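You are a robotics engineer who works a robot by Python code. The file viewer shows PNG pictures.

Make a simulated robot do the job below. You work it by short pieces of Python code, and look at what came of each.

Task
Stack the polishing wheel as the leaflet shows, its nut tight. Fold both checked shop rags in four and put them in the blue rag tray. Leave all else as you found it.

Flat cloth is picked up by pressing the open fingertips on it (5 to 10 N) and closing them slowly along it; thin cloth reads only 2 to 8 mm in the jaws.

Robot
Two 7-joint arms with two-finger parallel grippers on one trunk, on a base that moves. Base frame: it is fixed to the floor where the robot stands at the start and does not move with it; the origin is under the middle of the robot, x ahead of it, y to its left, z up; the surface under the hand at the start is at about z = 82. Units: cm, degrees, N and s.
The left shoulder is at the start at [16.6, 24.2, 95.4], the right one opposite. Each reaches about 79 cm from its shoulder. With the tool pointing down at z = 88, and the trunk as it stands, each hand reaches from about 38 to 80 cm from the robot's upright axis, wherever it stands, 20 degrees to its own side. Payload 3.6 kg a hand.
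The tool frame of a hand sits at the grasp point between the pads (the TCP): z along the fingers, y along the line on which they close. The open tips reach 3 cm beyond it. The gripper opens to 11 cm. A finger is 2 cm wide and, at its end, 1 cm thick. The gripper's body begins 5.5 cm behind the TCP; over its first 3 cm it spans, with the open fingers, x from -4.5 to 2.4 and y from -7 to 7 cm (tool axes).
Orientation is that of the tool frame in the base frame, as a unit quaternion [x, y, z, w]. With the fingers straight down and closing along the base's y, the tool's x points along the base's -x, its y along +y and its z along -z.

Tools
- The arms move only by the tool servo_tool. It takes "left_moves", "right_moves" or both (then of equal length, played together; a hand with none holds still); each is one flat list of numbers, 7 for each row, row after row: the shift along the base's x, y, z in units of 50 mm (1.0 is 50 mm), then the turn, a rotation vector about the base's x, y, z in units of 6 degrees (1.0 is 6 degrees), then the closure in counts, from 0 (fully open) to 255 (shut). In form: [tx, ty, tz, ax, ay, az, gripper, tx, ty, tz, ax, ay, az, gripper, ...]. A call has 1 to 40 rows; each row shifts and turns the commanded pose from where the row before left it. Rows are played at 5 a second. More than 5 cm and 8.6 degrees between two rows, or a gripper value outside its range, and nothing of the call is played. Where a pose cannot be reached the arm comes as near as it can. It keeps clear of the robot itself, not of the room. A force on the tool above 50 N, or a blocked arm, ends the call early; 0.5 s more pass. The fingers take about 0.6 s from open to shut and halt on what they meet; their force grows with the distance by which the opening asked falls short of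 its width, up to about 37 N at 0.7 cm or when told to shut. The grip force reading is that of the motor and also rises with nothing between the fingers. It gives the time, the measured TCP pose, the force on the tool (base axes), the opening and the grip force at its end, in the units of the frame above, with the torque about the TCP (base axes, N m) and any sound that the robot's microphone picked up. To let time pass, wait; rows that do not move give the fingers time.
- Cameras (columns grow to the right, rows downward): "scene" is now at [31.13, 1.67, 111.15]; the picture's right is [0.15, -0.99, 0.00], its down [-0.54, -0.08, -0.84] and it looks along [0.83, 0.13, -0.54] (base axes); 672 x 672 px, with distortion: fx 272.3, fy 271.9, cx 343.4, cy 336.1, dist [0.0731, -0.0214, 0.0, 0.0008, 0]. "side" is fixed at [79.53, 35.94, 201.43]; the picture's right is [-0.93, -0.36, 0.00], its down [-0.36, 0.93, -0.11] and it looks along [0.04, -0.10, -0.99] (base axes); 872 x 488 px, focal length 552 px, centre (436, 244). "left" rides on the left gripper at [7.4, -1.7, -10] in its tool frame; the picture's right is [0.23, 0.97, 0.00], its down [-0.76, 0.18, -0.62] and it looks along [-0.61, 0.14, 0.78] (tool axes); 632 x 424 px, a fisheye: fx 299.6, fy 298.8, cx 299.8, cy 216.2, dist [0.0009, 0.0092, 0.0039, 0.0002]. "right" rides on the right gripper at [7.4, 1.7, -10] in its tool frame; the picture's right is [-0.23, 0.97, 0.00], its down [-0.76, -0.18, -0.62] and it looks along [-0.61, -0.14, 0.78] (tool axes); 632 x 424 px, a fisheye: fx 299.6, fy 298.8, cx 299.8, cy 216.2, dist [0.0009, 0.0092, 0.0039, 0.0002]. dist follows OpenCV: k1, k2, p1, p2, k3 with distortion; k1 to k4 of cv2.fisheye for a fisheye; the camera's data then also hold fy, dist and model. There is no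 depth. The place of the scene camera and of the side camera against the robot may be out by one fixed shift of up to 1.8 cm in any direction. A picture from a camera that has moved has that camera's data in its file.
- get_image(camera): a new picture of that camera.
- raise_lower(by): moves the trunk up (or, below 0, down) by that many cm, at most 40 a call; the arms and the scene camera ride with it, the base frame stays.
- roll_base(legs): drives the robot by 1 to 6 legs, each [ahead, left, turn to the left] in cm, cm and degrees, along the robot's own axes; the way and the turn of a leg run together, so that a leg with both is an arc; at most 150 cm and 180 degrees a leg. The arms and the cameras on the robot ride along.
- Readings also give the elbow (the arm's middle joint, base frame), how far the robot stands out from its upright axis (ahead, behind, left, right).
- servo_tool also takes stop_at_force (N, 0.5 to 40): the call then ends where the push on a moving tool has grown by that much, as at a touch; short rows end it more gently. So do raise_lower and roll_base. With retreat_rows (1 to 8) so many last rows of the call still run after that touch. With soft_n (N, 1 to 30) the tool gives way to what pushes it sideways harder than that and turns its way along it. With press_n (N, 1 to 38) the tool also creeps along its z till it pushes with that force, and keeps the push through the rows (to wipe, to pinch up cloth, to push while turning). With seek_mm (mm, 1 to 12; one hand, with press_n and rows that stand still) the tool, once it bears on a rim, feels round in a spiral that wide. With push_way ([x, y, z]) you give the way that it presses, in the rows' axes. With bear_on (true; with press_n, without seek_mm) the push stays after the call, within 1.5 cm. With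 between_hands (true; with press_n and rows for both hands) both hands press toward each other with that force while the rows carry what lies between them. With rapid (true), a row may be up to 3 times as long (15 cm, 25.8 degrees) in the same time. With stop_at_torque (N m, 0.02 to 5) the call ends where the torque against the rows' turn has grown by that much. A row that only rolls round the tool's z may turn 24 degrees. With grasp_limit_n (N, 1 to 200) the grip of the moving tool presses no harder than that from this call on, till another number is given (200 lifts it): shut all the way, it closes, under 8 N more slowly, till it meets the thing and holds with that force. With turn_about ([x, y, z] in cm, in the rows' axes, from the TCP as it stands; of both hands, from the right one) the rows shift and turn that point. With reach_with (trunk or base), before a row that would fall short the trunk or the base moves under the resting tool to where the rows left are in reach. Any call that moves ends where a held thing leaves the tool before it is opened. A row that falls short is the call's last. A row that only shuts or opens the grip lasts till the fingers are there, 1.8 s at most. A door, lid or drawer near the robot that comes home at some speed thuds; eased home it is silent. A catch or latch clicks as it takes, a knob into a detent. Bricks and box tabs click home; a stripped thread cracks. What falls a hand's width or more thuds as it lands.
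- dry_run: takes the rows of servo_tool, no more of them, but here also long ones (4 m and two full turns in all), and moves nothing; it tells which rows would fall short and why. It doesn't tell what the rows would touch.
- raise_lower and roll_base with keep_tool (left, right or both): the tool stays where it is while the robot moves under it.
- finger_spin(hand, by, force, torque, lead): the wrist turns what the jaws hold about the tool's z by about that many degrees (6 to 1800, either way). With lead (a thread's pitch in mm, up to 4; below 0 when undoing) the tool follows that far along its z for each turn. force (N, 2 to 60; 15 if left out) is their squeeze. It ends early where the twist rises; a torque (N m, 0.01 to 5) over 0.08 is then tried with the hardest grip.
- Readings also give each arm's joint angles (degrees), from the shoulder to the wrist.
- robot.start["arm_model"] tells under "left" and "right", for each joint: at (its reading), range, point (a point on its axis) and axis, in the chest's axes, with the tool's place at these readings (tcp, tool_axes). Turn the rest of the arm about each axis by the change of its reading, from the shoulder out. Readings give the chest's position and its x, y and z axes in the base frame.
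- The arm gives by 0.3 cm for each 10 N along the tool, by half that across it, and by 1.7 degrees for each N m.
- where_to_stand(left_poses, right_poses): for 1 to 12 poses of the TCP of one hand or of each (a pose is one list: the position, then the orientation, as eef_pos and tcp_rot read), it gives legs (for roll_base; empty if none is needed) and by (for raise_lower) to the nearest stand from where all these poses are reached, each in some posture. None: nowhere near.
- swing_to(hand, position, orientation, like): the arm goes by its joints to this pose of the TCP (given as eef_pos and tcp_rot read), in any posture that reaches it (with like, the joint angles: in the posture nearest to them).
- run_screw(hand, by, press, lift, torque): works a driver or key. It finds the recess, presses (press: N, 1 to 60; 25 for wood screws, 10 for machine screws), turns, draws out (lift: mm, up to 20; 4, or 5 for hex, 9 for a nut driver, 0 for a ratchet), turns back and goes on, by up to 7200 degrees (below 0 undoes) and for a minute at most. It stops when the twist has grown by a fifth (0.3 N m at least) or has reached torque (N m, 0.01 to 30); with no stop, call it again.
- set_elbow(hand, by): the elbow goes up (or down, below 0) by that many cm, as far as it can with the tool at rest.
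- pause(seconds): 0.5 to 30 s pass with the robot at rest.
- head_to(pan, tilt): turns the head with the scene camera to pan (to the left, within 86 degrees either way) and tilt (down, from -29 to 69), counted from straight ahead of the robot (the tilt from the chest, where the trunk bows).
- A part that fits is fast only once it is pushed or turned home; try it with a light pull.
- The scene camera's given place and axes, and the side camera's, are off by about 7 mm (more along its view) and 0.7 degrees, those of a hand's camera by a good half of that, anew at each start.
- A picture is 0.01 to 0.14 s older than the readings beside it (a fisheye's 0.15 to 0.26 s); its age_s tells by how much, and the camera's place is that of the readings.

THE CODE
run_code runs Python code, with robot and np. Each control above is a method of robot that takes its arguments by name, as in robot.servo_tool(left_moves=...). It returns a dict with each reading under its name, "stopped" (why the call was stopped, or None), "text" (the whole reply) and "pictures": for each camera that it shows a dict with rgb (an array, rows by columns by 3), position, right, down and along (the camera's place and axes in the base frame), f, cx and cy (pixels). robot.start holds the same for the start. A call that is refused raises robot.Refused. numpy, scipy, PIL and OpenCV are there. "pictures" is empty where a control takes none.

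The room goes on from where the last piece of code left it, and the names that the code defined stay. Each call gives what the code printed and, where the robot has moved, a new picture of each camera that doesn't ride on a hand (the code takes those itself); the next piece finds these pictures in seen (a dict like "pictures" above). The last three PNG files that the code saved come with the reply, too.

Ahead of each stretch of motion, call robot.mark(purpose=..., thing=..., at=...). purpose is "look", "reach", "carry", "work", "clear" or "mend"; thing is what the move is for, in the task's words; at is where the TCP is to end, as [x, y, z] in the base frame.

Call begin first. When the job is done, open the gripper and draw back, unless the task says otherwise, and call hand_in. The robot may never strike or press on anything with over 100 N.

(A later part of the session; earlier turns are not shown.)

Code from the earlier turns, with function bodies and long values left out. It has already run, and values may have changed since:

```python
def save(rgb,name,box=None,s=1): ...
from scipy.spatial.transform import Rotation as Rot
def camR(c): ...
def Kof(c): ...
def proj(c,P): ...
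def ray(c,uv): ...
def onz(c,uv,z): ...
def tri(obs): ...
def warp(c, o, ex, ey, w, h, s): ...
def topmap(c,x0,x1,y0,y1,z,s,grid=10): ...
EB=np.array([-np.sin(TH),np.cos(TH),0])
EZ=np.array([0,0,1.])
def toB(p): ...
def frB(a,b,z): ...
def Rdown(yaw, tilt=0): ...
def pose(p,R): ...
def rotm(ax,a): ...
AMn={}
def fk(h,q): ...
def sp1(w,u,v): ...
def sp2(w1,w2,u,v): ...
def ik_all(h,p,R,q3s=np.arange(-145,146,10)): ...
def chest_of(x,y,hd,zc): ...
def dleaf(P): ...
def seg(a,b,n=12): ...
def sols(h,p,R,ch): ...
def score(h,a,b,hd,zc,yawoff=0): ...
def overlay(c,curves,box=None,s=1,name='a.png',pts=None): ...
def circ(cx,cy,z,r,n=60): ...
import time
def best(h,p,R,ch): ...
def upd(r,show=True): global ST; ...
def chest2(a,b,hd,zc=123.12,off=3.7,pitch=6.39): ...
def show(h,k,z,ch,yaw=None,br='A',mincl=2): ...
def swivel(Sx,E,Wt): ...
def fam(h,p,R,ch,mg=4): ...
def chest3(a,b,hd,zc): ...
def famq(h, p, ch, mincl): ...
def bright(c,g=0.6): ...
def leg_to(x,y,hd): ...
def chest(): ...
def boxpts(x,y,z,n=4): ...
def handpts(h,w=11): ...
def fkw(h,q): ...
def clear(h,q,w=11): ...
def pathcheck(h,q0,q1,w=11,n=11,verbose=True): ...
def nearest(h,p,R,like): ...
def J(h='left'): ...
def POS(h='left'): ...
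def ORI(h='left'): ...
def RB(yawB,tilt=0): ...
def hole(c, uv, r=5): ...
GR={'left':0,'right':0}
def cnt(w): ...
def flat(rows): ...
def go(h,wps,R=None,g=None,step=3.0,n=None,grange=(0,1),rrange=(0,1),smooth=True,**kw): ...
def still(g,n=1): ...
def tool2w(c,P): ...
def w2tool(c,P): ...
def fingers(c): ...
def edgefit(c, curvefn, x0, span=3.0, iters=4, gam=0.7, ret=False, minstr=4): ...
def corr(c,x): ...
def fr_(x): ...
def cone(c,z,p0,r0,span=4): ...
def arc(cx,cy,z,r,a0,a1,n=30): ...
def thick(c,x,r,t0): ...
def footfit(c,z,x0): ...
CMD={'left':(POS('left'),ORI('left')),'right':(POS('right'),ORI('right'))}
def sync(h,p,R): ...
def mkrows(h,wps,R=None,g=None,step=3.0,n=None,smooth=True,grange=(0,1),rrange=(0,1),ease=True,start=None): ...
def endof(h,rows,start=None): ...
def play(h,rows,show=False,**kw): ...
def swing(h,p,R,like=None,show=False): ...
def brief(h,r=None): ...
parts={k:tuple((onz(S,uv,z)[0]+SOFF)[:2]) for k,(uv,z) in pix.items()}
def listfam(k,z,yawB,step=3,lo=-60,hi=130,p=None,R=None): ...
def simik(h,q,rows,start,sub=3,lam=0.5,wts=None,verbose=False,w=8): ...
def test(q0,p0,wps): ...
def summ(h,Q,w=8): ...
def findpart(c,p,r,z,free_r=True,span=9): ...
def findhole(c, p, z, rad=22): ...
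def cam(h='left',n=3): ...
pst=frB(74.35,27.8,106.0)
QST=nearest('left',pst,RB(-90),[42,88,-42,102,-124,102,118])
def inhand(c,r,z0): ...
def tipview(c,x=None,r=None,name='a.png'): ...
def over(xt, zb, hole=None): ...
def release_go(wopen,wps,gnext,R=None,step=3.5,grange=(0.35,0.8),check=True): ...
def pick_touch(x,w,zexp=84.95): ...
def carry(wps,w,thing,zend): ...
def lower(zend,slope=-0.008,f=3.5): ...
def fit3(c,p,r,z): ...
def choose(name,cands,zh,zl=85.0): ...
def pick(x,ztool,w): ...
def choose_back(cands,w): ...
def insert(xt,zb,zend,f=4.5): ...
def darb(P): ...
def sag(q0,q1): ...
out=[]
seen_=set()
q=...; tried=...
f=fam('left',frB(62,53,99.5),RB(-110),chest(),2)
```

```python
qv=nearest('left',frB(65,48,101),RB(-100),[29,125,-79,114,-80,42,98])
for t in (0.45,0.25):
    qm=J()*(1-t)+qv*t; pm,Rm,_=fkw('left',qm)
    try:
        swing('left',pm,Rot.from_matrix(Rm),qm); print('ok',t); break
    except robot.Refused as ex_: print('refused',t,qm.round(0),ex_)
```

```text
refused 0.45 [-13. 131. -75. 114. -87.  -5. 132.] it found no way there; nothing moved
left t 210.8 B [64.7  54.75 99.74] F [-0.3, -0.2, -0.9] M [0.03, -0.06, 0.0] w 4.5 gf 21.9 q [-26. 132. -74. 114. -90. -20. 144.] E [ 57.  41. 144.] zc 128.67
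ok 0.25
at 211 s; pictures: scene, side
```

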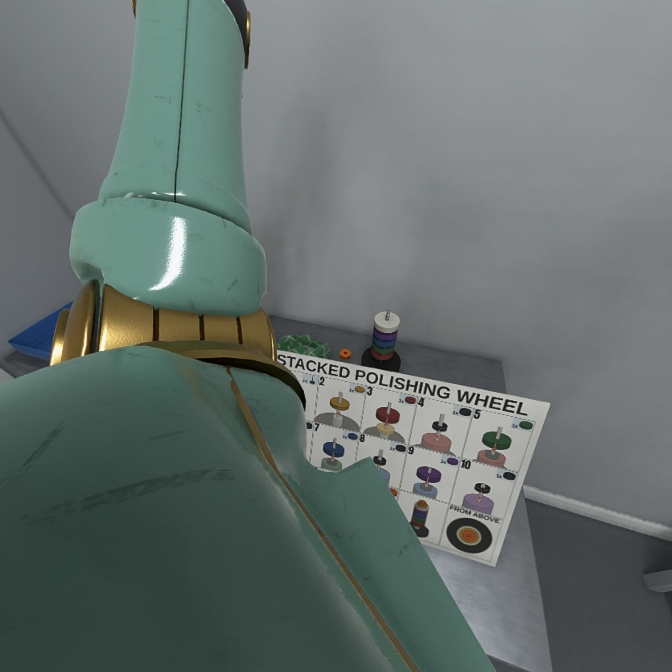

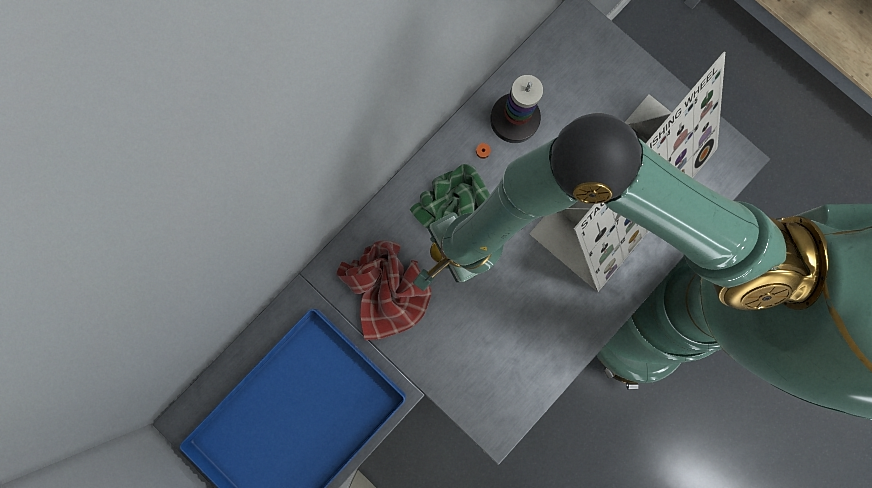

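```python
def jointrows(h,qs,n):
    qs=np.array(qs); d=np.r_[0,np.cumsum(np.abs(np.diff(qs,axis=0)).max(1))]; T=np.linspace(0,d[-1],n+1)
    Qs=np.stack([np.interp(T,d,qs[:,i]) for i in range(7)],1); F=[fkw(h,q) for q in Qs]; rows=[]
    for i in range(n): rows.append(list((F[i+1][0]-F[i][0])/5)+list(np.degrees(Rot.from_matrix(F[i+1][1]@F[i][1].T).as_rotvec())/6)+[GR[h]])
    return rows
print('sag',sag(J(),QST),pathcheck('left',J(),QST,5,verbose=False))
done=False
for tgt,RR,q in ((pst,RB(-90),QST),(frB(68,43,103),RB(-95),nearest('left',frB(68,43,103),RB(-95),[25,124,-66,113,-85,50,110]))):
    pc_=pathcheck('left',J(),q,5,verbose=False)
    if pc_['hl']>5 and pc_['arb']>3 and pc_['z']>90:
        try: swing('left',tgt,RR,q); done=True; break
        except robot.Refused as ex_: print('refused',q.round(0))
if not done:
    rows=jointrows('left',[J(),qv],8); Q=simik('left',J(),rows,CMD['left'],verbose=True); print(robot.dry_run(left_moves=flat(rows))['text'])
```

```text
sag 4.827552458992557 {'hl': 12.7, 'al': 13.3, 'arb': 5.5, 'wall': 4.6, 'z': 91.4}
refused [  40.   91.  -43.  102. -122.  100.  117.]
refused [ 28. 121. -67. 113. -86.  52. 108.]
   [ 65.5  54.8 100. ] [-24. 132. -73. 114. -86. -17. 140.] E [ 57.  41. 145.] err 0.0 hl 15.9 al 16.3
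   [ 66.1  54.7 100.2] [-24. 133. -72. 114. -83. -15. 139.] E [ 57.  41. 145.] err 0.0 hl 16.0 al 16.2
   [ 66.4  54.4 100.3] [-25. 133. -71. 114. -85. -14. 143.] E [ 57.  40. 145.] err 0.0 hl 15.7 al 16.1
   [ 66.4  53.8 100.4] [-27. 134. -69. 114. -92. -14. 152.] E [ 58.  39. 145.] err 0.0 hl 15.1 al 16.1
   [ 66.2  52.8 100.5] [-32. 136. -68. 114. -97. -18. 164.] E [ 58.  38. 145.] err 0.0 hl 14.3 al 16.1
   [ 65.9  51.5 100.6] [-45. 142. -66. 114. -90. -33. 171.] E [ 60.  33. 143.] err 0.0 hl 13.5 al 16.1
   [ 65.1  49.9 100.6] [-42. 142. -66. 116. -92. -32. 171.] E [ 60.  33. 143.] err 0.4 hl 12.2 al 15.4
   [ 64.4  48.3 100.3] [-42. 142. -65. 117. -91. -36. 171.] E [ 60.  33. 143.] err 1.2 hl 11.2 al 14.8
left hand would fall short: row 7, 8 (row 7: joint 7 at its end (1 is at the shoulder); short by 1.3 cm and 4.0 degrees; another posture of the arm reaches the last pose; with reach_with the robot looks for a place from which the rows are in reach)
at 211 s; pictures: scene, side
```

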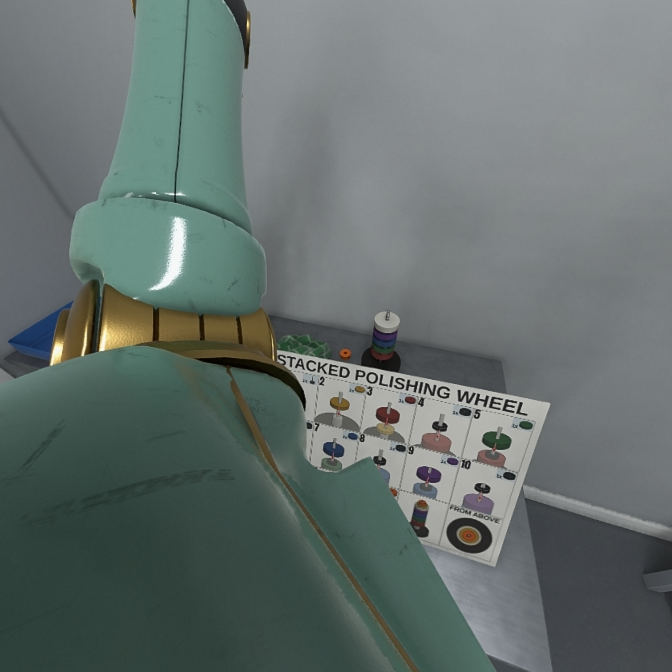

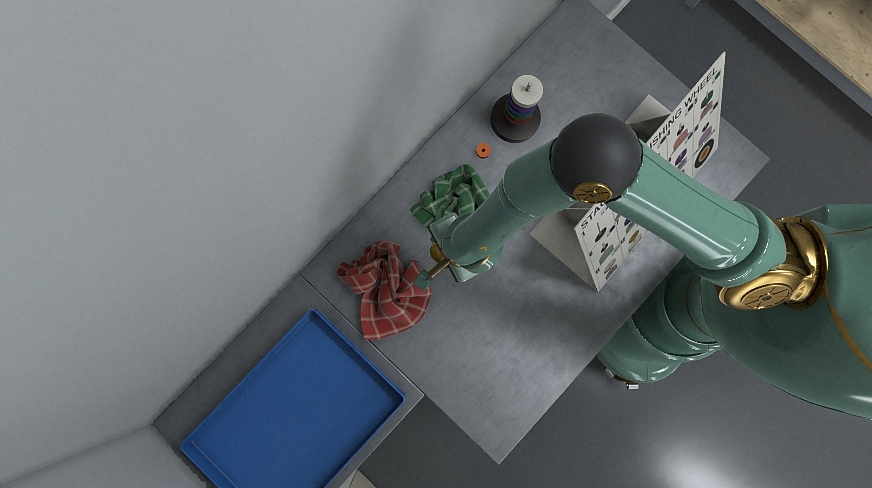

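```python
rs=np.random.default_rng(0); rng=AMn['left']['rng']; res=[]; t0=time.time(); p0,R0_=CMD['left']
while time.time()-t0<25:
    dp=frB(rs.uniform(-6,6),rs.uniform(-16,3),rs.uniform(-2,6)); R1_=Rot.from_rotvec(np.radians([rs.normal(0,10),rs.normal(0,10),0]))*RB(rs.uniform(-125,-90))
    rows=mkrows('left',[p0+dp],R1_,step=3); Q=simik('left',J(),rows,CMD['left'],sub=2)
    mg=np.minimum(Q-rng[:,0],rng[:,1]-Q).min()
    if Q[-1][5]>14 and mg>6 and len(Q)>1 and np.abs(np.diff(Q,axis=0)).max()<25:
        tilt=np.degrees(np.arccos(-R1_.as_matrix()[2,2])); res.append((tilt+np.linalg.norm(p0+dp-pst)*.5,dp,R1_,Q[-1],tilt,mg))
res.sort(key=lambda r:r[0]); print(len(res))
for r_ in res[:6]: print(toB(p0+r_[1]).round(1),'tilt %.0f mg %.0f'%r_[4:],r_[3].round(0),'sag %.1f'%sag(r_[3],QST),pathcheck('left',r_[3],QST,5,n=7,verbose=False))
```

```text
0
at 211 s; pictures: none, as the robot has not moved
```

```python
for dq in ([0,0,0,0,0,40,-20],[0,0,0,0,0,60,-30],[0,0,0,0,50,10,-60],[10,0,0,0,60,0,-70],[0,5,10,8,0,35,-20],[0,0,0,0,90,0,-90]):
    rows=jointrows('left',[J(),J()+dq],8); Q=simik('left',J(),rows,CMD['left']); pe,Re=endof('left',rows)
    print(dq,toB(pe).round(1),'tilt %.0f'%np.degrees(np.arccos(-Re.as_matrix()[2,2])),summ('left',Q,5))
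# the way back through the posture that the other left-hand parts used
for wps in ([(52,56,95)],[(50,53,94)],[(46,54,93)],[(54,52,95)]):
    rows=mkrows('left',[frB(*w) for w in wps],RB(-100),step=3); n1=len(rows); rows+=mkrows('left',[frB(64,50,102)],RB(-90),step=3,start=endof('left',rows))
    Q=simik('left',J(),rows,CMD['left']); print(wps,Q[n1-1].round(0),summ('left',Q,5))
```

```text
[0, 0, 0, 0, 0, 40, -20] [ 58.9  63.9 103. ] tilt 36 end [ -59.  140.  -69.  114. -100.  -13.  166.] margins [  7.   7.  74.  30.  64. 147.   6.] maxstep 8 hl 16.0 al 16.0 arb 28.0
[0, 0, 0, 0, 0, 60, -30] [ 55.1  66.3 106.5] tilt 51 end [ -62.  142.  -71.  119. -109.   -3.  170.] margins [  4.   5.  74.  25.  55. 149.   2.] maxstep 11 hl 16.1 al 14.9 arb 28.5
[0, 0, 0, 0, 50, 10, -60] [ 65.   59.1 100.8] tilt 22 end [-38. 135. -71. 114. -59. -19. 114.] margins [ 28.  12.  73.  30.  79. 145.  35.] maxstep 8 hl 16.0 al 16.3 arb 27.4
[10, 0, 0, 0, 60, 0, -70] [ 71.   55.7 102.7] tilt 30 end [-34. 136. -70. 114. -45. -31. 105.] margins [ 32.  11.  73.  30.  80. 133.  36.] maxstep 9 hl 16.0 al 16.3 arb 26.6
[0, 5, 10, 8, 0, 35, -20] [ 60.7  54.  101.2] tilt 25 end [-48. 146. -62. 122. -98.  -9. 154.] margins [ 18.   1.  75.  22.  66. 147.  18.] maxstep 6 hl 11.8 al 12.5 arb 24.4
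[0, 0, 0, 0, 90, 0, -90] [ 67.3  61.6 102.6] tilt 34 end [-49. 137. -70. 114. -33. -29. 105.] margins [ 17.  10.  73.  30.  83. 135.  40.] maxstep 12 hl 16.1 al 16.2 arb 27.4
[(52, 56, 95)] [-22. 121. -85. 120. -83. -26. 135.] end [ 45. 122. -83. 117.  19.  -2.  -5.] margins [ 21.  10.  62.  24.  66. 123.   2.] maxstep 176 hl 11.5 al 14.0 arb 12.6
[(50, 53, 94)] [-26. 121. -81. 127. -64. -27. 117.] end [-34. 136. -70. 117. -92. -31. 172.] margins [  8.   3.  66.  17.  62. 111.   0.] maxstep 29 hl 10.3 al 11.0 arb 25.2
[(46, 54, 93)] [-28. 115. -85. 128. -56. -35. 109.] end [-31. 136. -70. 117. -95. -28. 172.] margins [  5.   2.  62.  16.  67. 109.   0.] maxstep 30 hl 10.3 al 11.4 arb 24.2
[(54, 52, 95)] [-24. 124. -77. 124. -78. -20. 131.] end [-26. 139. -70. 122. -92. -20. 165.] margins [ 35.   8.  70.  20.  57. 138.   1.] maxstep 15 hl 9.9 al 10.8 arb 24.2
at 211 s; pictures: none, as the robot has not moved
```

```python
for like in ([40,91,-43,102,120,-100,4],[0,105,-15,102,125,-80,0],[-20,125,-10,102,135,-55,-20]):
    qn=nearest('left',pst,RB(-90),like); print(qn.round(0),'sag %.1f'%sag(J(),qn)); print(pathcheck('left',J(),qn,5,n=7,verbose=like[0]==40))
for via in [(64,50,102),(66,47,103)]:
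    for like in ([15,128,-78,113,40,-25,30],[30,124,-80,114,75,-42,0]):
        qn=nearest('left',frB(*via),RB(-90),like); qs=nearest('left',pst,RB(-90),[40,91,-43,102,120,-100,4])
        print(via,qn.round(0),'sag %.1f %.1f'%(sag(J(),qn),sag(qn,qs)),pathcheck('left',J(),qn,5,n=7,verbose=False),pathcheck('left',qn,qs,5,n=7,verbose=False))
```

```text
[  40.   91.  -43.  102.  120. -100.   -1.] sag 0.7
   [64.7 54.8 99.7] tilt 12 hl 15.7 al 16.3 arb 27.1 wall 14.9 z 96.1
   [73.5 47.  99.7] tilt 34 hl 14.7 al 14.2 arb 20.7 wall 7.4 z 94.9
   [ 81.3  44.1 103.4] tilt 57 hl 15.7 al 13.2 arb 17.5 wall -0.1 z 98.2
   [ 85.   44.7 105.8] tilt 65 hl 18.2 al 14.0 arb 16.5 wall -3.6 z 100.8
   [ 84.2  44.  104.8] tilt 54 hl 19.1 al 15.7 arb 13.7 wall -3.0 z 99.7
   [ 80.2  38.  103.3] tilt 30 hl 18.8 al 16.8 arb 9.8 wall 0.8 z 98.5
   [ 74.4  27.8 106. ] tilt 0 hl 17.1 al 15.1 arb 5.5 wall 4.6 z 103.0
{'hl': 14.7, 'al': 13.2, 'arb': 5.5, 'wall': -3.6, 'z': 94.9}
[ -3.  98.  -7. 102. 122. -89.  -6.] sag 1.3
{'hl': 14.1, 'al': 12.9, 'arb': 5.5, 'wall': -4.0, 'z': 94.0}
[-17. 123. -16. 102. 135. -58. -26.] sag 0.2
{'hl': 15.5, 'al': 15.0, 'arb': 5.5, 'wall': -2.4, 'z': 95.4}
(64, 50, 102) [-20. 136. -70. 114.  23.  24.  28.] sag 0.0 2.6 {'hl': 11.8, 'al': 16.3, 'arb': 24.7, 'wall': 14.1, 'z': 96.1} {'hl': 11.8, 'al': 15.1, 'arb': 5.5, 'wall': 3.4, 'z': 94.9}
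(64, 50, 102) [ 45. 127. -88. 114. 119. -52. -49.] sag 0.0 0.0 {'hl': 11.8, 'al': 16.3, 'arb': 24.7, 'wall': 5.9, 'z': 96.1} {'hl': 11.1, 'al': 15.1, 'arb': 5.5, 'wall': 4.6, 'z': 99.0}
(66, 47, 103) [ 46. 124. -82. 113. 119. -59. -41.] sag 0.0 0.0 {'hl': 11.0, 'al': 16.3, 'arb': 21.9, 'wall': 4.1, 'z': 96.1} {'hl': 11.0, 'al': 15.1, 'arb': 5.5, 'wall': 4.6, 'z': 100.0}
(66, 47, 103) [ 46. 124. -82. 113. 119. -59. -41.] sag 0.0 0.0 {'hl': 11.0, 'al': 16.3, 'arb': 21.9, 'wall': 4.1, 'z': 96.1} {'hl': 11.0, 'al': 15.1, 'arb': 5.5, 'wall': 4.6, 'z': 100.0}
at 211 s; pictures: none, as the robot has not moved
```

```python
QSTN=nearest('left',pst,RB(-90),[40,91,-43,102,120,-100,4]); cands=[]
for via in [(62,51,101),(64,48,102),(62,54,99)]:
    for s in fam('left',frB(*via),RB(-90),chest(),5):
        q=s['q']
        if q[5]<-14 and 0<q[4]<135 and q[1]>100 and q[2]<-50:
            tl=max(np.degrees(np.arccos(min(1,-fkw('left',qa*(1-t)+qb*t)[1][2,2]))) for qa,qb in((J(),q),(q,QSTN)) for t in(.25,.5,.75))
            cands.append((tl,via,q))
cands.sort(key=lambda c:c[0])
for tl,via,q in cands[:5]:
    a_,b_=pathcheck('left',J(),q,5,verbose=False),pathcheck('left',q,QSTN,5,verbose=False); print(round(tl),via,q.round(0),a_,b_)
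for tl,via,q in cands[:5]:
    a_,b_=pathcheck('left',J(),q,5,verbose=False),pathcheck('left',q,QSTN,5,verbose=False)
    if min(a_['hl'],b_['hl'],a_['al'],b_['al'])>6 and min(a_['wall'],b_['wall'])>3.5 and b_['arb']>4:
        try: swing('left',frB(*via),RB(-90),q); break
        except robot.Refused: print('refused')
```

```text
37 (62, 51, 101) [ 24. 129. -85. 116. 127. -32. -64.] {'hl': 11.7, 'al': 16.2, 'arb': 25.9, 'wall': 9.5, 'z': 96.1} {'hl': 9.3, 'al': 15.1, 'arb': 5.4, 'wall': 4.6, 'z': 96.2}
38 (62, 54, 99) [ 27. 126. -91. 111. 131. -30. -73.] {'hl': 14.4, 'al': 16.3, 'arb': 27.1, 'wall': 9.9, 'z': 96.0} {'hl': 10.4, 'al': 15.1, 'arb': 5.2, 'wall': 4.6, 'z': 94.4}
38 (64, 48, 102) [ 19. 128. -76. 116. 128. -34. -59.] {'hl': 10.2, 'al': 15.9, 'arb': 22.9, 'wall': 8.4, 'z': 96.1} {'hl': 9.3, 'al': 15.1, 'arb': 5.4, 'wall': 4.6, 'z': 97.2}
41 (62, 54, 99) [ 35. 126. -94. 111. 124. -36. -66.] {'hl': 14.4, 'al': 16.3, 'arb': 27.1, 'wall': 8.9, 'z': 96.0} {'hl': 11.0, 'al': 15.1, 'arb': 5.5, 'wall': 4.6, 'z': 95.2}
41 (62, 51, 101) [ 33. 128. -88. 116. 121. -38. -57.] {'hl': 11.7, 'al': 16.2, 'arb': 25.9, 'wall': 8.5, 'z': 96.1} {'hl': 9.8, 'al': 15.1, 'arb': 5.5, 'wall': 4.6, 'z': 97.0}
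refused
refused
refused
refused
refused
at 211 s; pictures: scene, side
```

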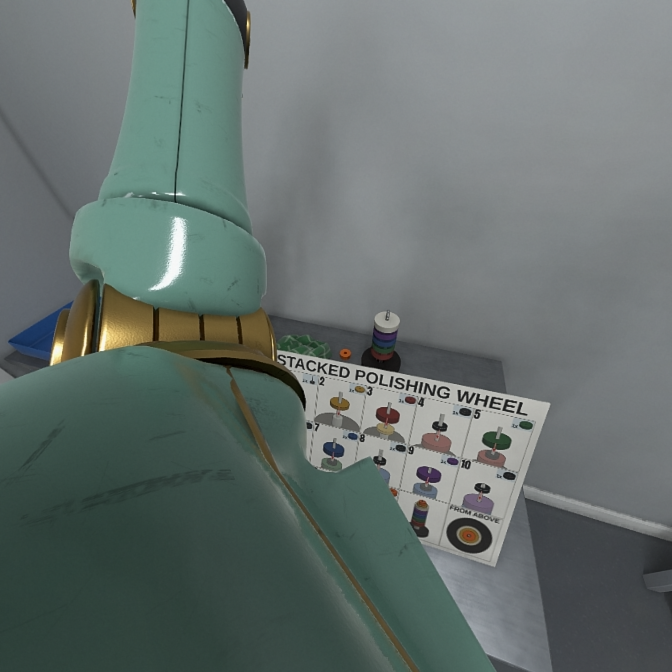

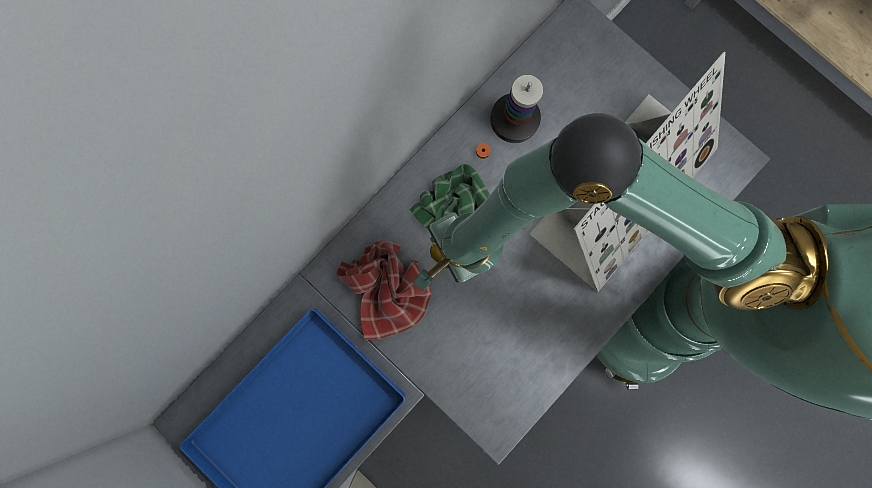

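```python
res=[]; t0=time.time(); p0,R0_=CMD['left']; nn=0
while time.time()-t0<50:
    w1=frB(rs.uniform(48,66),rs.uniform(48,70),rs.uniform(89,100)); w2=frB(rs.uniform(60,68),rs.uniform(46,58),rs.uniform(95,103)); yaw=rs.uniform(-150,-90)
    rows=mkrows('left',[w1,w2],RB(yaw),step=3.5,rrange=(0,.5)); Q=simik('left',J(),rows,CMD['left'],sub=2); nn+=1
    mg=np.minimum(Q-rng[:,0],rng[:,1]-Q).min(); ms=np.abs(np.diff(Q,axis=0)).max() if len(Q)>1 else 0
    if Q[-1][5]>14 and Q[-1][4]<0 and mg>4 and ms<30:
        res.append((np.linalg.norm(w1-p0)+np.linalg.norm(w2-w1)+np.linalg.norm(pst-w2),w1,w2,yaw,Q[-1],mg,ms))
res.sort(key=lambda r:r[0]); print(nn,len(res))
for r_ in res[:8]: print(round(r_[0]),toB(r_[1]).round(1),toB(r_[2]).round(1),round(r_[3]),r_[4].round(0),'mg %.0f ms %.0f'%r_[5:])
```

```text
2018 18
46 [56.5 49.  92.7] [64.1 48.4 99.6] -94 [ 16. 125. -77. 114. -69.  30. 101.] mg 18 ms 23
50 [57.6 49.2 89.7] [ 61.7  47.1 102.3] -114 [ 16. 132. -76. 122. -69.  29.  84.] mg 15 ms 27
51 [61.1 48.1 93.3] [ 66.7  55.6 100.5] -94 [ 26. 123. -86.  99. -59.  40.  78.] mg 17 ms 27
52 [53.8 48.8 92.8] [63.4 51.4 95.6] -91 [ 21. 119. -86. 109. -70.  27. 102.] mg 17 ms 25
53 [55.8 51.  89.2] [66.7 50.6 95.8] -93 [ 20. 116. -80. 103. -69.  33.  98.] mg 19 ms 24
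54 [50.  48.4 96.8] [62.2 48.  95.7] -93 [  8. 120. -76. 115. -73.  20. 112.] mg 8 ms 18
54 [53.6 48.4 92.3] [64.3 51.5 98. ] -94 [ 22. 122. -84. 109. -67.  31.  95.] mg 17 ms 29
55 [52.3 48.4 93. ] [61.7 51.7 95.1] -92 [ 20. 119. -88. 111. -71.  23. 104.] mg 15 ms 29
at 211 s; pictures: none, as the robot has not moved
```

```python
def loop(w1,w2,yaw,dq=0):
    rows=mkrows('left',[w1,w2],RB(yaw),step=2.5,rrange=(0,.5)); Q=simik('left',J()+dq,rows,CMD['left'],sub=3); return rows,Q
best=None
for w1 in [(56.5,49,92.7),(56,48.5,92),(55,48.5,92.5),(57,48.3,91.5),(54,48.5,92.8),(55.5,47.8,91)]:
    ok=0
    for k in range(8):
        rows,Q=loop(frB(*w1)+rs.normal(0,.3,3),frB(64.1,48.4,100),-94,rs.normal(0,.5,7)); ok+=Q[-1][5]>14 and Q[-1][4]<0 and np.minimum(Q-rng[:,0],rng[:,1]-Q).min()>4
    rows,Q=loop(frB(*w1),frB(64.1,48.4,100),-94); print(w1,ok,summ('left',Q,5))
    if best is None or ok>best[0]: best=(ok,rows,Q)
ok,rows,Q=best; txt=robot.dry_run(left_moves=flat(rows))['text']; print(txt)
if ok>=6 and txt.startswith('every') and min(min(clear('left',q,5)['hl'],clear('left',q,5)['al']) for q in Q)>4:
    robot.mark(purpose='mend',thing='yellow flange',at=list(frB(64.1,48.4,100).round(1)))
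    play('left',rows)
```

```text
(56.5, 49, 92.7) 7 end [ 16. 126. -76. 114. -68.  31. 101.] margins [ 36.  17.  69.  22.  80. 133.  36.] maxstep 20 hl 8.4 al 8.3 arb 22.5
(56, 48.5, 92) 8 end [ 14. 126. -76. 114. -66.  29.  99.] margins [ 33.  17.  70.  22.  81. 135.  36.] maxstep 17 hl 7.7 al 7.5 arb 22.3
(55, 48.5, 92.5) 8 end [ 15. 126. -76. 114. -66.  30. 100.] margins [ 33.  17.  70.  20.  81. 134.  37.] maxstep 17 hl 7.2 al 7.2 arb 22.4
(57, 48.3, 91.5) 8 end [ 14. 126. -76. 114. -65.  29.  99.] margins [ 32.  17.  71.  24.  80. 135.  36.] maxstep 16 hl 8.1 al 7.7 arb 22.1
(54, 48.5, 92.8) 8 end [ 15. 126. -76. 114. -67.  30. 100.] margins [ 33.  17.  69.  18.  81. 134.  37.] maxstep 17 hl 6.8 al 6.8 arb 22.5
(55.5, 47.8, 91) 8 end [ 12. 126. -75. 114. -63.  28.  98.] margins [ 29.  17.  72.  21.  81. 136.  37.] maxstep 15 hl 6.7 al 6.4 arb 22.0
every row is in reach
left t 214.0 B [ 64.13  48.32 100.03] F [-0.5, -0.2, -1.1] M [0.03, -0.06, 0.0] w 4.5 gf 21.5 q [ 14. 126. -76. 115. -66.  30. 100.] E [ 50.  51. 144.] zc 128.47
at 214 s; pictures: scene, side
```

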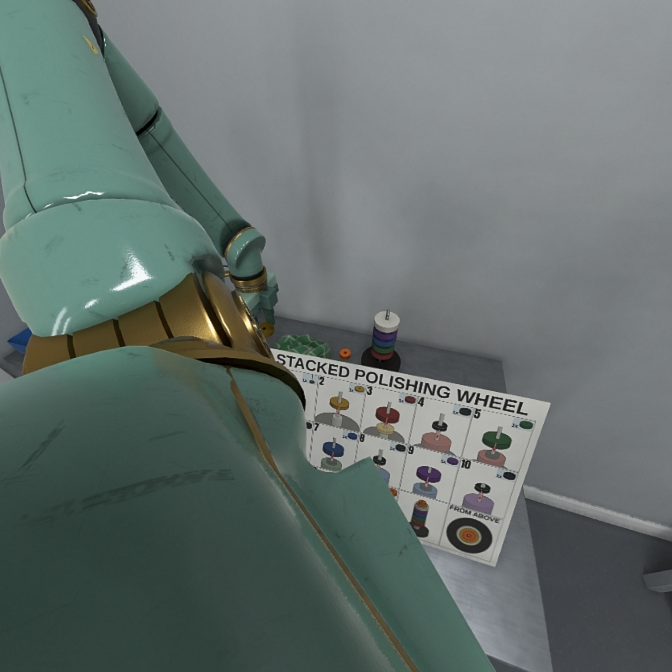

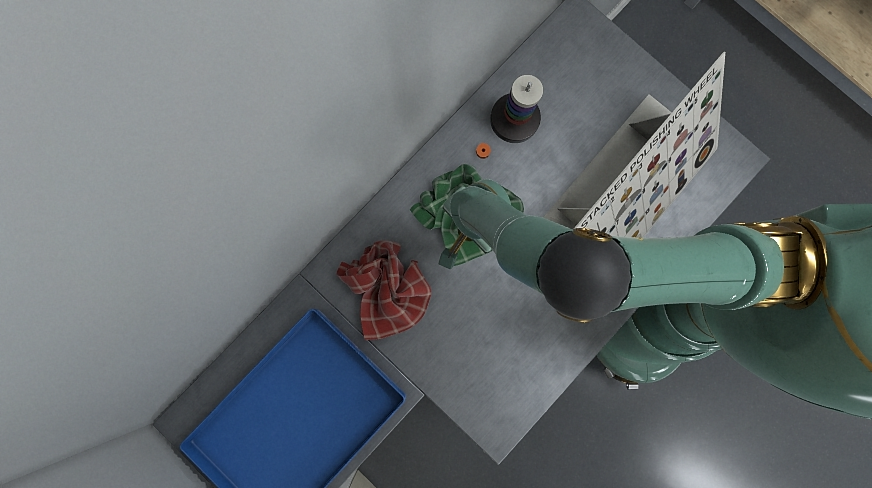

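```python
robot.mark(purpose='carry',thing='yellow flange',at=list(frB(74.3,20.7,101.9).round(1)))
pc_=pathcheck('left',J(),QST,5,verbose=False); print(pc_); assert pc_['hl']>5 and pc_['arb']>3
swing('left',pst,RB(-90),QST); upd(robot.pause(seconds=0.5),False)
c=cam(); x,xt,e,k=inhand(c,2.28,2.35); print(xt,e,k); tipview(c,x,2.28)
```

```text
{'hl': 9.6, 'al': 14.9, 'arb': 5.2, 'wall': 4.6, 'z': 95.5}
left t 216.8 B [ 74.34  27.82 106.02] F [-0.6, 0.0, -1.3] M [0.0, -0.07, 0.0] w 4.5 gf 22.0 q [  38.   91.  -40.  102. -121.  100.  117.] E [ 57.  51. 129.] zc 128.56
[0.01 0.01 2.46] 0.11792958584476637 0.9666666666666667
box (250, 220, 294, 266) tip px 272.8 250.84
at 217 s; pictures: scene, side, a.png
```

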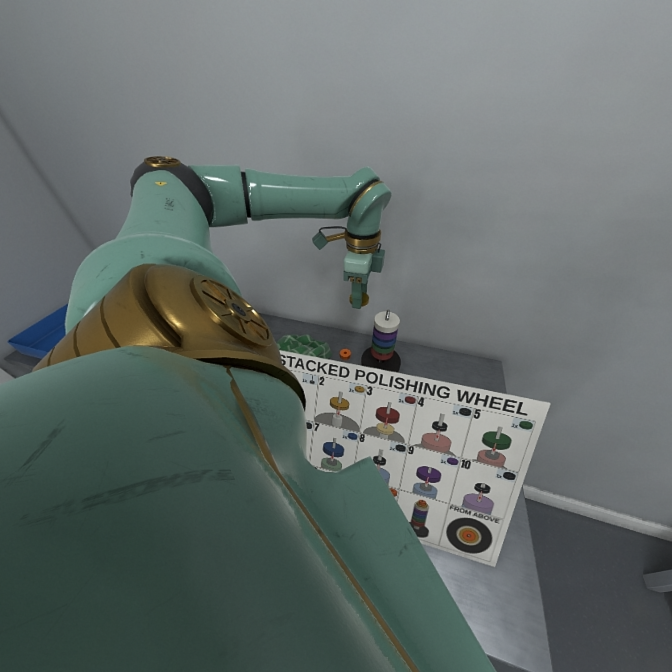

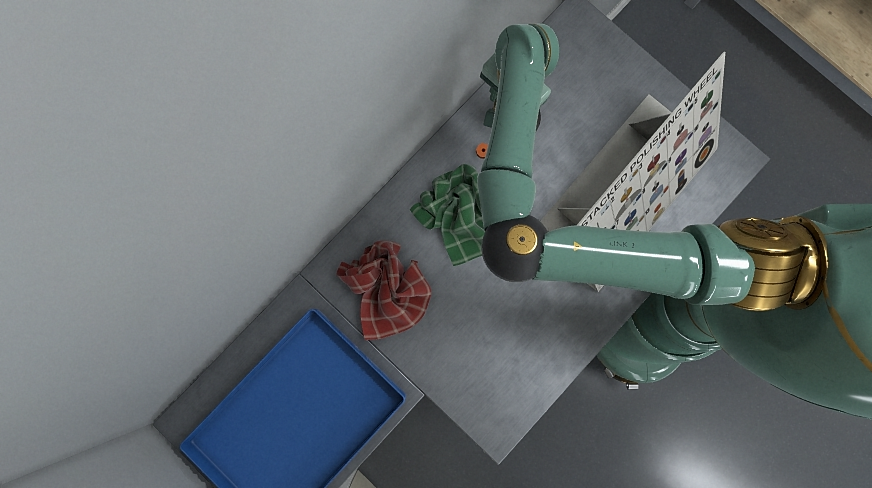

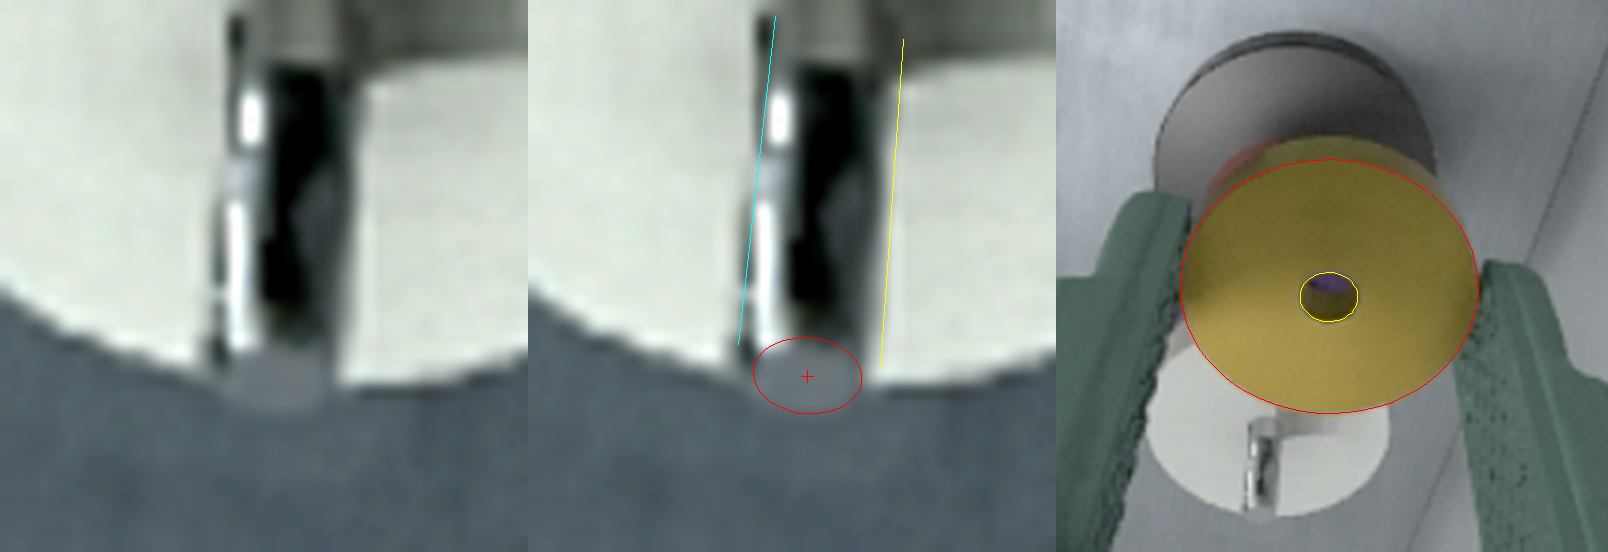

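```python
HOLE=frB(74.32,20.80,0)
p=over(xt*[1,0,0],3.3); go('left',[p+2.5*EB+0.7*EZ,p],RB(-90),step=2.2)
g=GR['left']; r=play('left',[[0,0,-0.05,0,0,0,g]]*14,stop_at_force=4.5)
c=cam(); x,xt2,e,k=inhand(c,2.28,2.4); print(xt2,toB(x)); save(bright(c,.8)['rgb'],'b.png',(200,90,400,270),3.5)
```

```text
left t 218.7 B [ 74.31  20.8  105.06] F [-0.4, 0.0, -1.2] M [0.0, -0.05, 0.0] w 4.5 gf 21.0 q [  46.   76.  -41.   99. -138.  115.  117.] E [ 59.  46. 123.] zc 128.56
left t 222.2 B [ 74.28  20.78 101.87] F [-0.3, -1.5, -0.9] M [-0.01, -0.1, 0.0] w 4.5 gf 21.4 q [  42.   74.  -40.   98. -138.  109.  119.] E [ 59.  46. 122.] zc 128.56
   >> stopped in row 14 (left hand): the force on the tool changed by as much as was asked; the commanded pose now lies on the row's line, as far along as the tool got ["stopped in row 14 (left hand): the force on the tool changed by as much as was asked; the commanded pose now lies on the row's line, as far along as the tool got"]
[ 0.02 -0.01  2.48] [74.27 20.8  99.39]
at 222 s; pictures: scene, side, b.png
```

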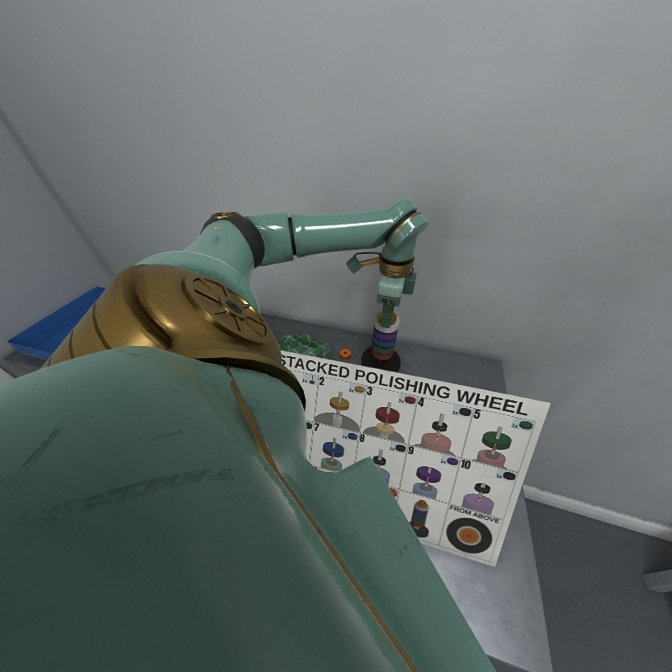

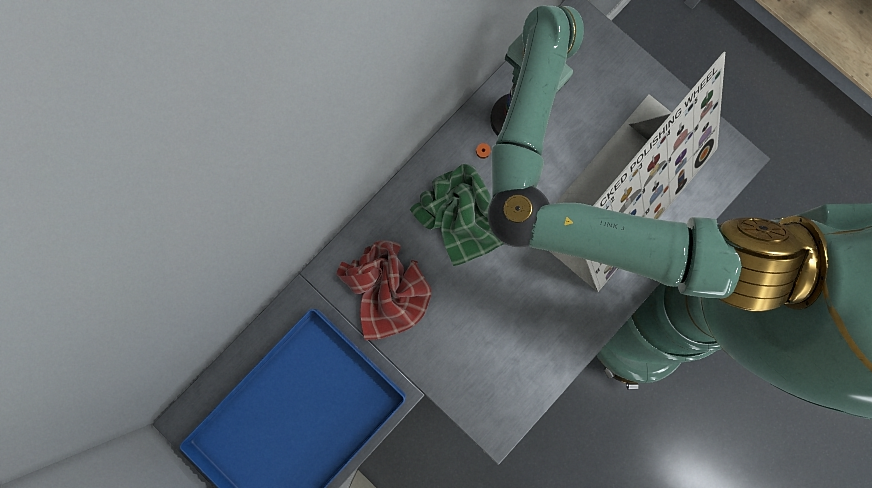

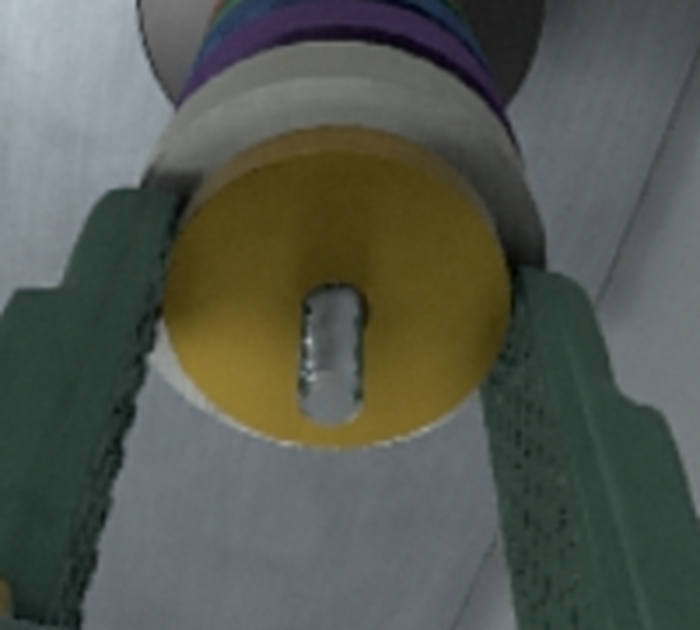

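```python
ZST=99.4; parts['nut']=tuple(frB(74.35,31.2,0)[:2]); p=CMD['left'][0]; ph=np.array([*parts['nut'],90.0])
robot.mark(purpose='reach',thing='nut',at=[*np.round(parts['nut'],1),85.0])
rows=still(cnt(5.8),2); GR['left']=cnt(5.8)
rows+=mkrows('left',[p+0.8*EB+1.5*EZ,frB(74.3,27,103.5),frB(74.3,31.8,100),frB(74.35,32,94),ph+0.3*EB],RB(-90),cnt(4.8),step=3,grange=(.4,.8))+still(cnt(4.8),1)
Q=simik('left',J(),rows,CMD['left']); print(summ('left',Q[5:],5)); print([round(clear('left',q,5.8)['arb'],1) for q in Q])
play('left',rows)
c=cam(); Ln0=c; p=findhole(c,parts['nut'],83.3,14); x,e,k=findpart(c,p,1.6,83.35,span=4); print(toB(p),toB([x[0],x[1],0]),x[2],e,k)
overlay(bright(c,.8),[circ(x[0],x[1],83.35,.44)],(220,70,400,250),4)
```

```text
end [  24.   84.  -50.   91. -117.   70.  124.] margins [90. 51. 97. 42. 45. 72. 48.] maxstep 10 hl 16.7 al 12.1 arb 3.3
[np.float64(0.0), np.float64(0.0), np.float64(1.0), np.float64(1.1), np.float64(2.3), np.float64(4.5), np.float64(6.9), np.float64(6.2), np.float64(4.3), np.float64(3.7), np.float64(3.5), np.float64(3.3), np.float64(3.3)]
left t 225.8 B [74.41 31.55 89.98] F [-0.7, 0.0, 0.1] M [0.0, -0.08, 0.0] w 4.75 gf 0.1 q [  23.   84.  -49.   91. -117.   70.  123.] E [ 57.  49. 124.] zc 128.56
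[74.44 31.28 83.3 ] [74.4  31.32  0.  ] 1.5066353801536891 0.26585716251915853 0.9666666666666667
at 226 s; pictures: scene, side, a.png
```

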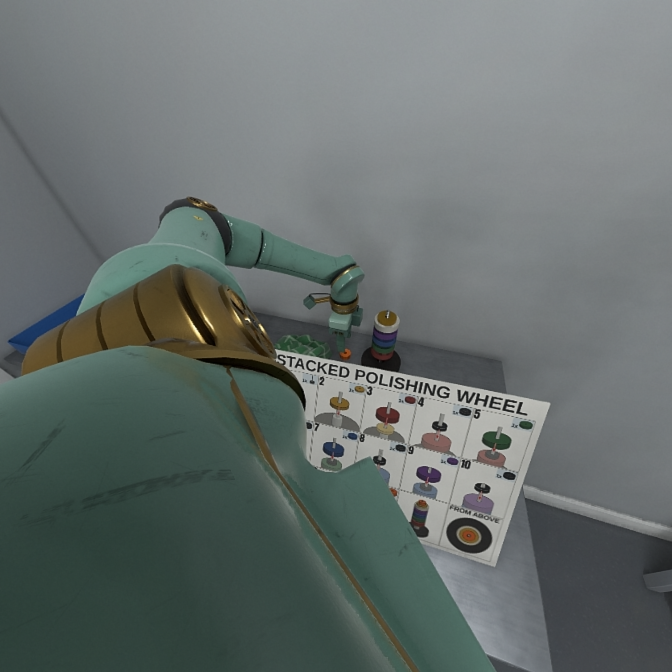

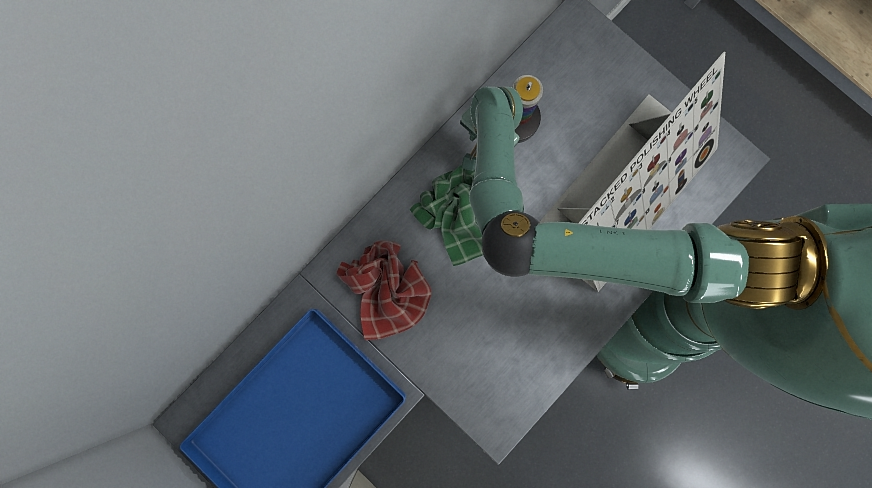

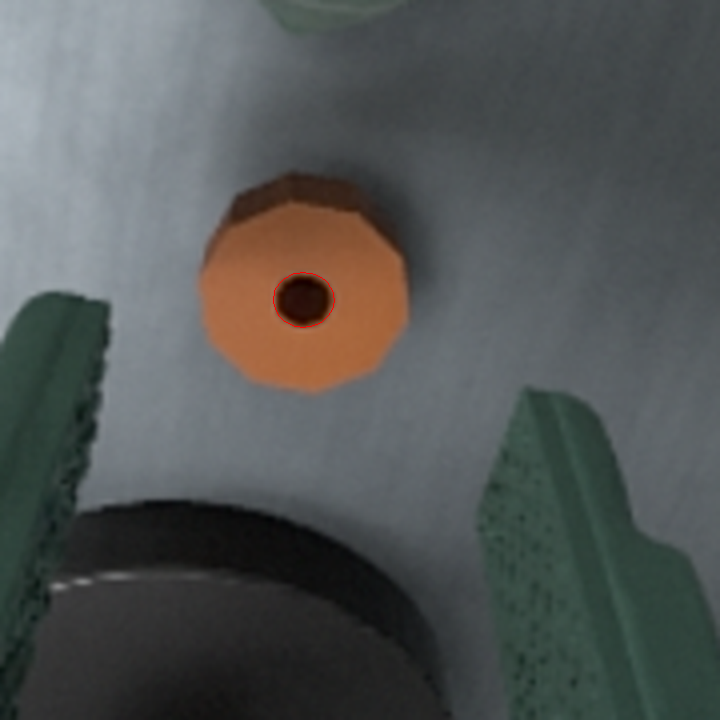

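```python
def deca(cx,cy,z,r,ph,sel=range(10)):
    V=[np.array([cx+r*np.cos(np.radians(ph+36*i)),cy+r*np.sin(np.radians(ph+36*i)),z]) for i in range(11)]
    return [V[i]+np.linspace(.15,.85,7)[:,None]*(V[i+1]-V[i]) for i in sel]
def fitnut(c,p,z,r=None):
    best=None
    for ph0 in (0,9,18,27):
        if r is None: xx,e,k=edgefit(c,lambda x:deca(x[0],x[1],z,x[2],x[3]),[p[0],p[1],1.55,ph0],span=3)
        else: xx,e,k=edgefit(c,lambda x:deca(x[0],x[1],x[2],r,x[3]),[p[0],p[1],z,ph0],span=3)
        if best is None or e<best[1]: best=(xx,e,k)
    return best
for z in (83.2,83.4,83.6):
    p=onz(c,proj(c,[x[0],x[1],83.35]),z)[0]; xn,e,k=fitnut(c,p,z)
    a=np.degrees(np.arctan2(c['position'][1]-xn[1],c['position'][0]-xn[0])); sel=[i for i in range(10) if np.cos(np.radians(xn[3]+36*i+18-a))>.6]
    t,e2,k2=edgefit(c,lambda t:deca(xn[0],xn[1],z-t[0],xn[2],xn[3],sel),[1.5],span=3)
    print(z,toB([xn[0],xn[1],0]),xn[2:],round(e,2),'bottom',z-t[0],t, 'flat normal (bench)',(xn[3]+18+21.9)%36)
```

```text
83.2 [74.42 31.25  0.  ] [ 1.58 15.51] 0.07 bottom 81.87527814605171 [1.32] flat normal (bench) 19.412254845412413
83.4 [74.4  31.34  0.  ] [ 1.56 15.52] 0.07 bottom 82.09176460318969 [1.31] flat normal (bench) 19.421136224023584
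83.6 [74.39 31.43  0.  ] [ 1.54 15.52] 0.07 bottom 82.30835373592966 [1.29] flat normal (bench) 19.418896383553374
at 226 s; pictures: none, as the robot has not moved
```

```python
xn=frB(74.42,31.25,85.08)
go('left',[xn+[0,0,1.3],xn],RB(-70.6),cnt(4.3),step=1.3,grange=(0,.5),rrange=(0,.7)); play('left',still(255,1),grasp_limit_n=25)
robot.mark(purpose='carry',thing='nut',at=list(frB(74.3,20.8,104.6).round(1)))
rows=mkrows('left',[frB(74.42,31.6,90),frB(74.4,31.6,100),frB(74.35,30.2,105),frB(74.33,27.5,106)],RB(-45),step=3,rrange=(.55,1))+still(255,1)
Q=simik('left',J(),rows,CMD['left']); print(summ('left',Q,3))
play('left',rows)
c=cam(); xx,e,k=fitnut(c,tool2w(c,[0,0,1.9])[0],c['tcp'][2]-1.9,1.58); xt=w2tool(c,xx[:3])[0]; print(xt,xx[3],e,k)
xh,e,k=edgefit(c,lambda x:[circ(x[0],x[1],xx[2],x[2])],[xx[0],xx[1],.4],span=2.5); print(w2tool(c,[xh[0],xh[1],xx[2]]),xh[2])
tipview(c,xx[:3],1.58)
```

```text
left t 227.1 B [74.52 31.22 85.13] F [-0.3, -0.2, 0.1] M [0.03, -0.05, -0.01] w 4.36 gf 0.0 q [  21.   76.  -49.   84. -120.   68.  141.] E [ 57.  48. 120.] zc 128.56
left t 228.3 B [74.46 31.19 85.16] F [-0.4, -0.1, 0.1] M [0.02, -0.04, 0.0] w 3.02 gf 22.0 q [  21.   76.  -49.   84. -120.   68.  142.] E [ 57.  48. 120.] zc 128.56
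end [  30.   90.  -32.  102. -122.  101.  162.] margins [87. 50. 98. 42. 42. 63. 10.] maxstep 6 hl 14.9 al 10.0 arb 2.7
left t 231.0 B [ 74.44  27.5  106.05] F [-0.4, -0.2, -0.1] M [0.03, -0.04, -0.01] w 3.02 gf 22.0 q [  29.   90.  -32.  102. -122.  100.  162.] E [ 57.  50. 128.] zc 128.56
[0.04 0.01 1.94] 6.624261158261023 0.10824155951259844 0.8428571428571429
[[0.03 0.02 1.94]] 0.41341791508610776
box (179, 180, 223, 226) tip px 201.33 210.12
at 231 s; pictures: scene, side, a.png
```

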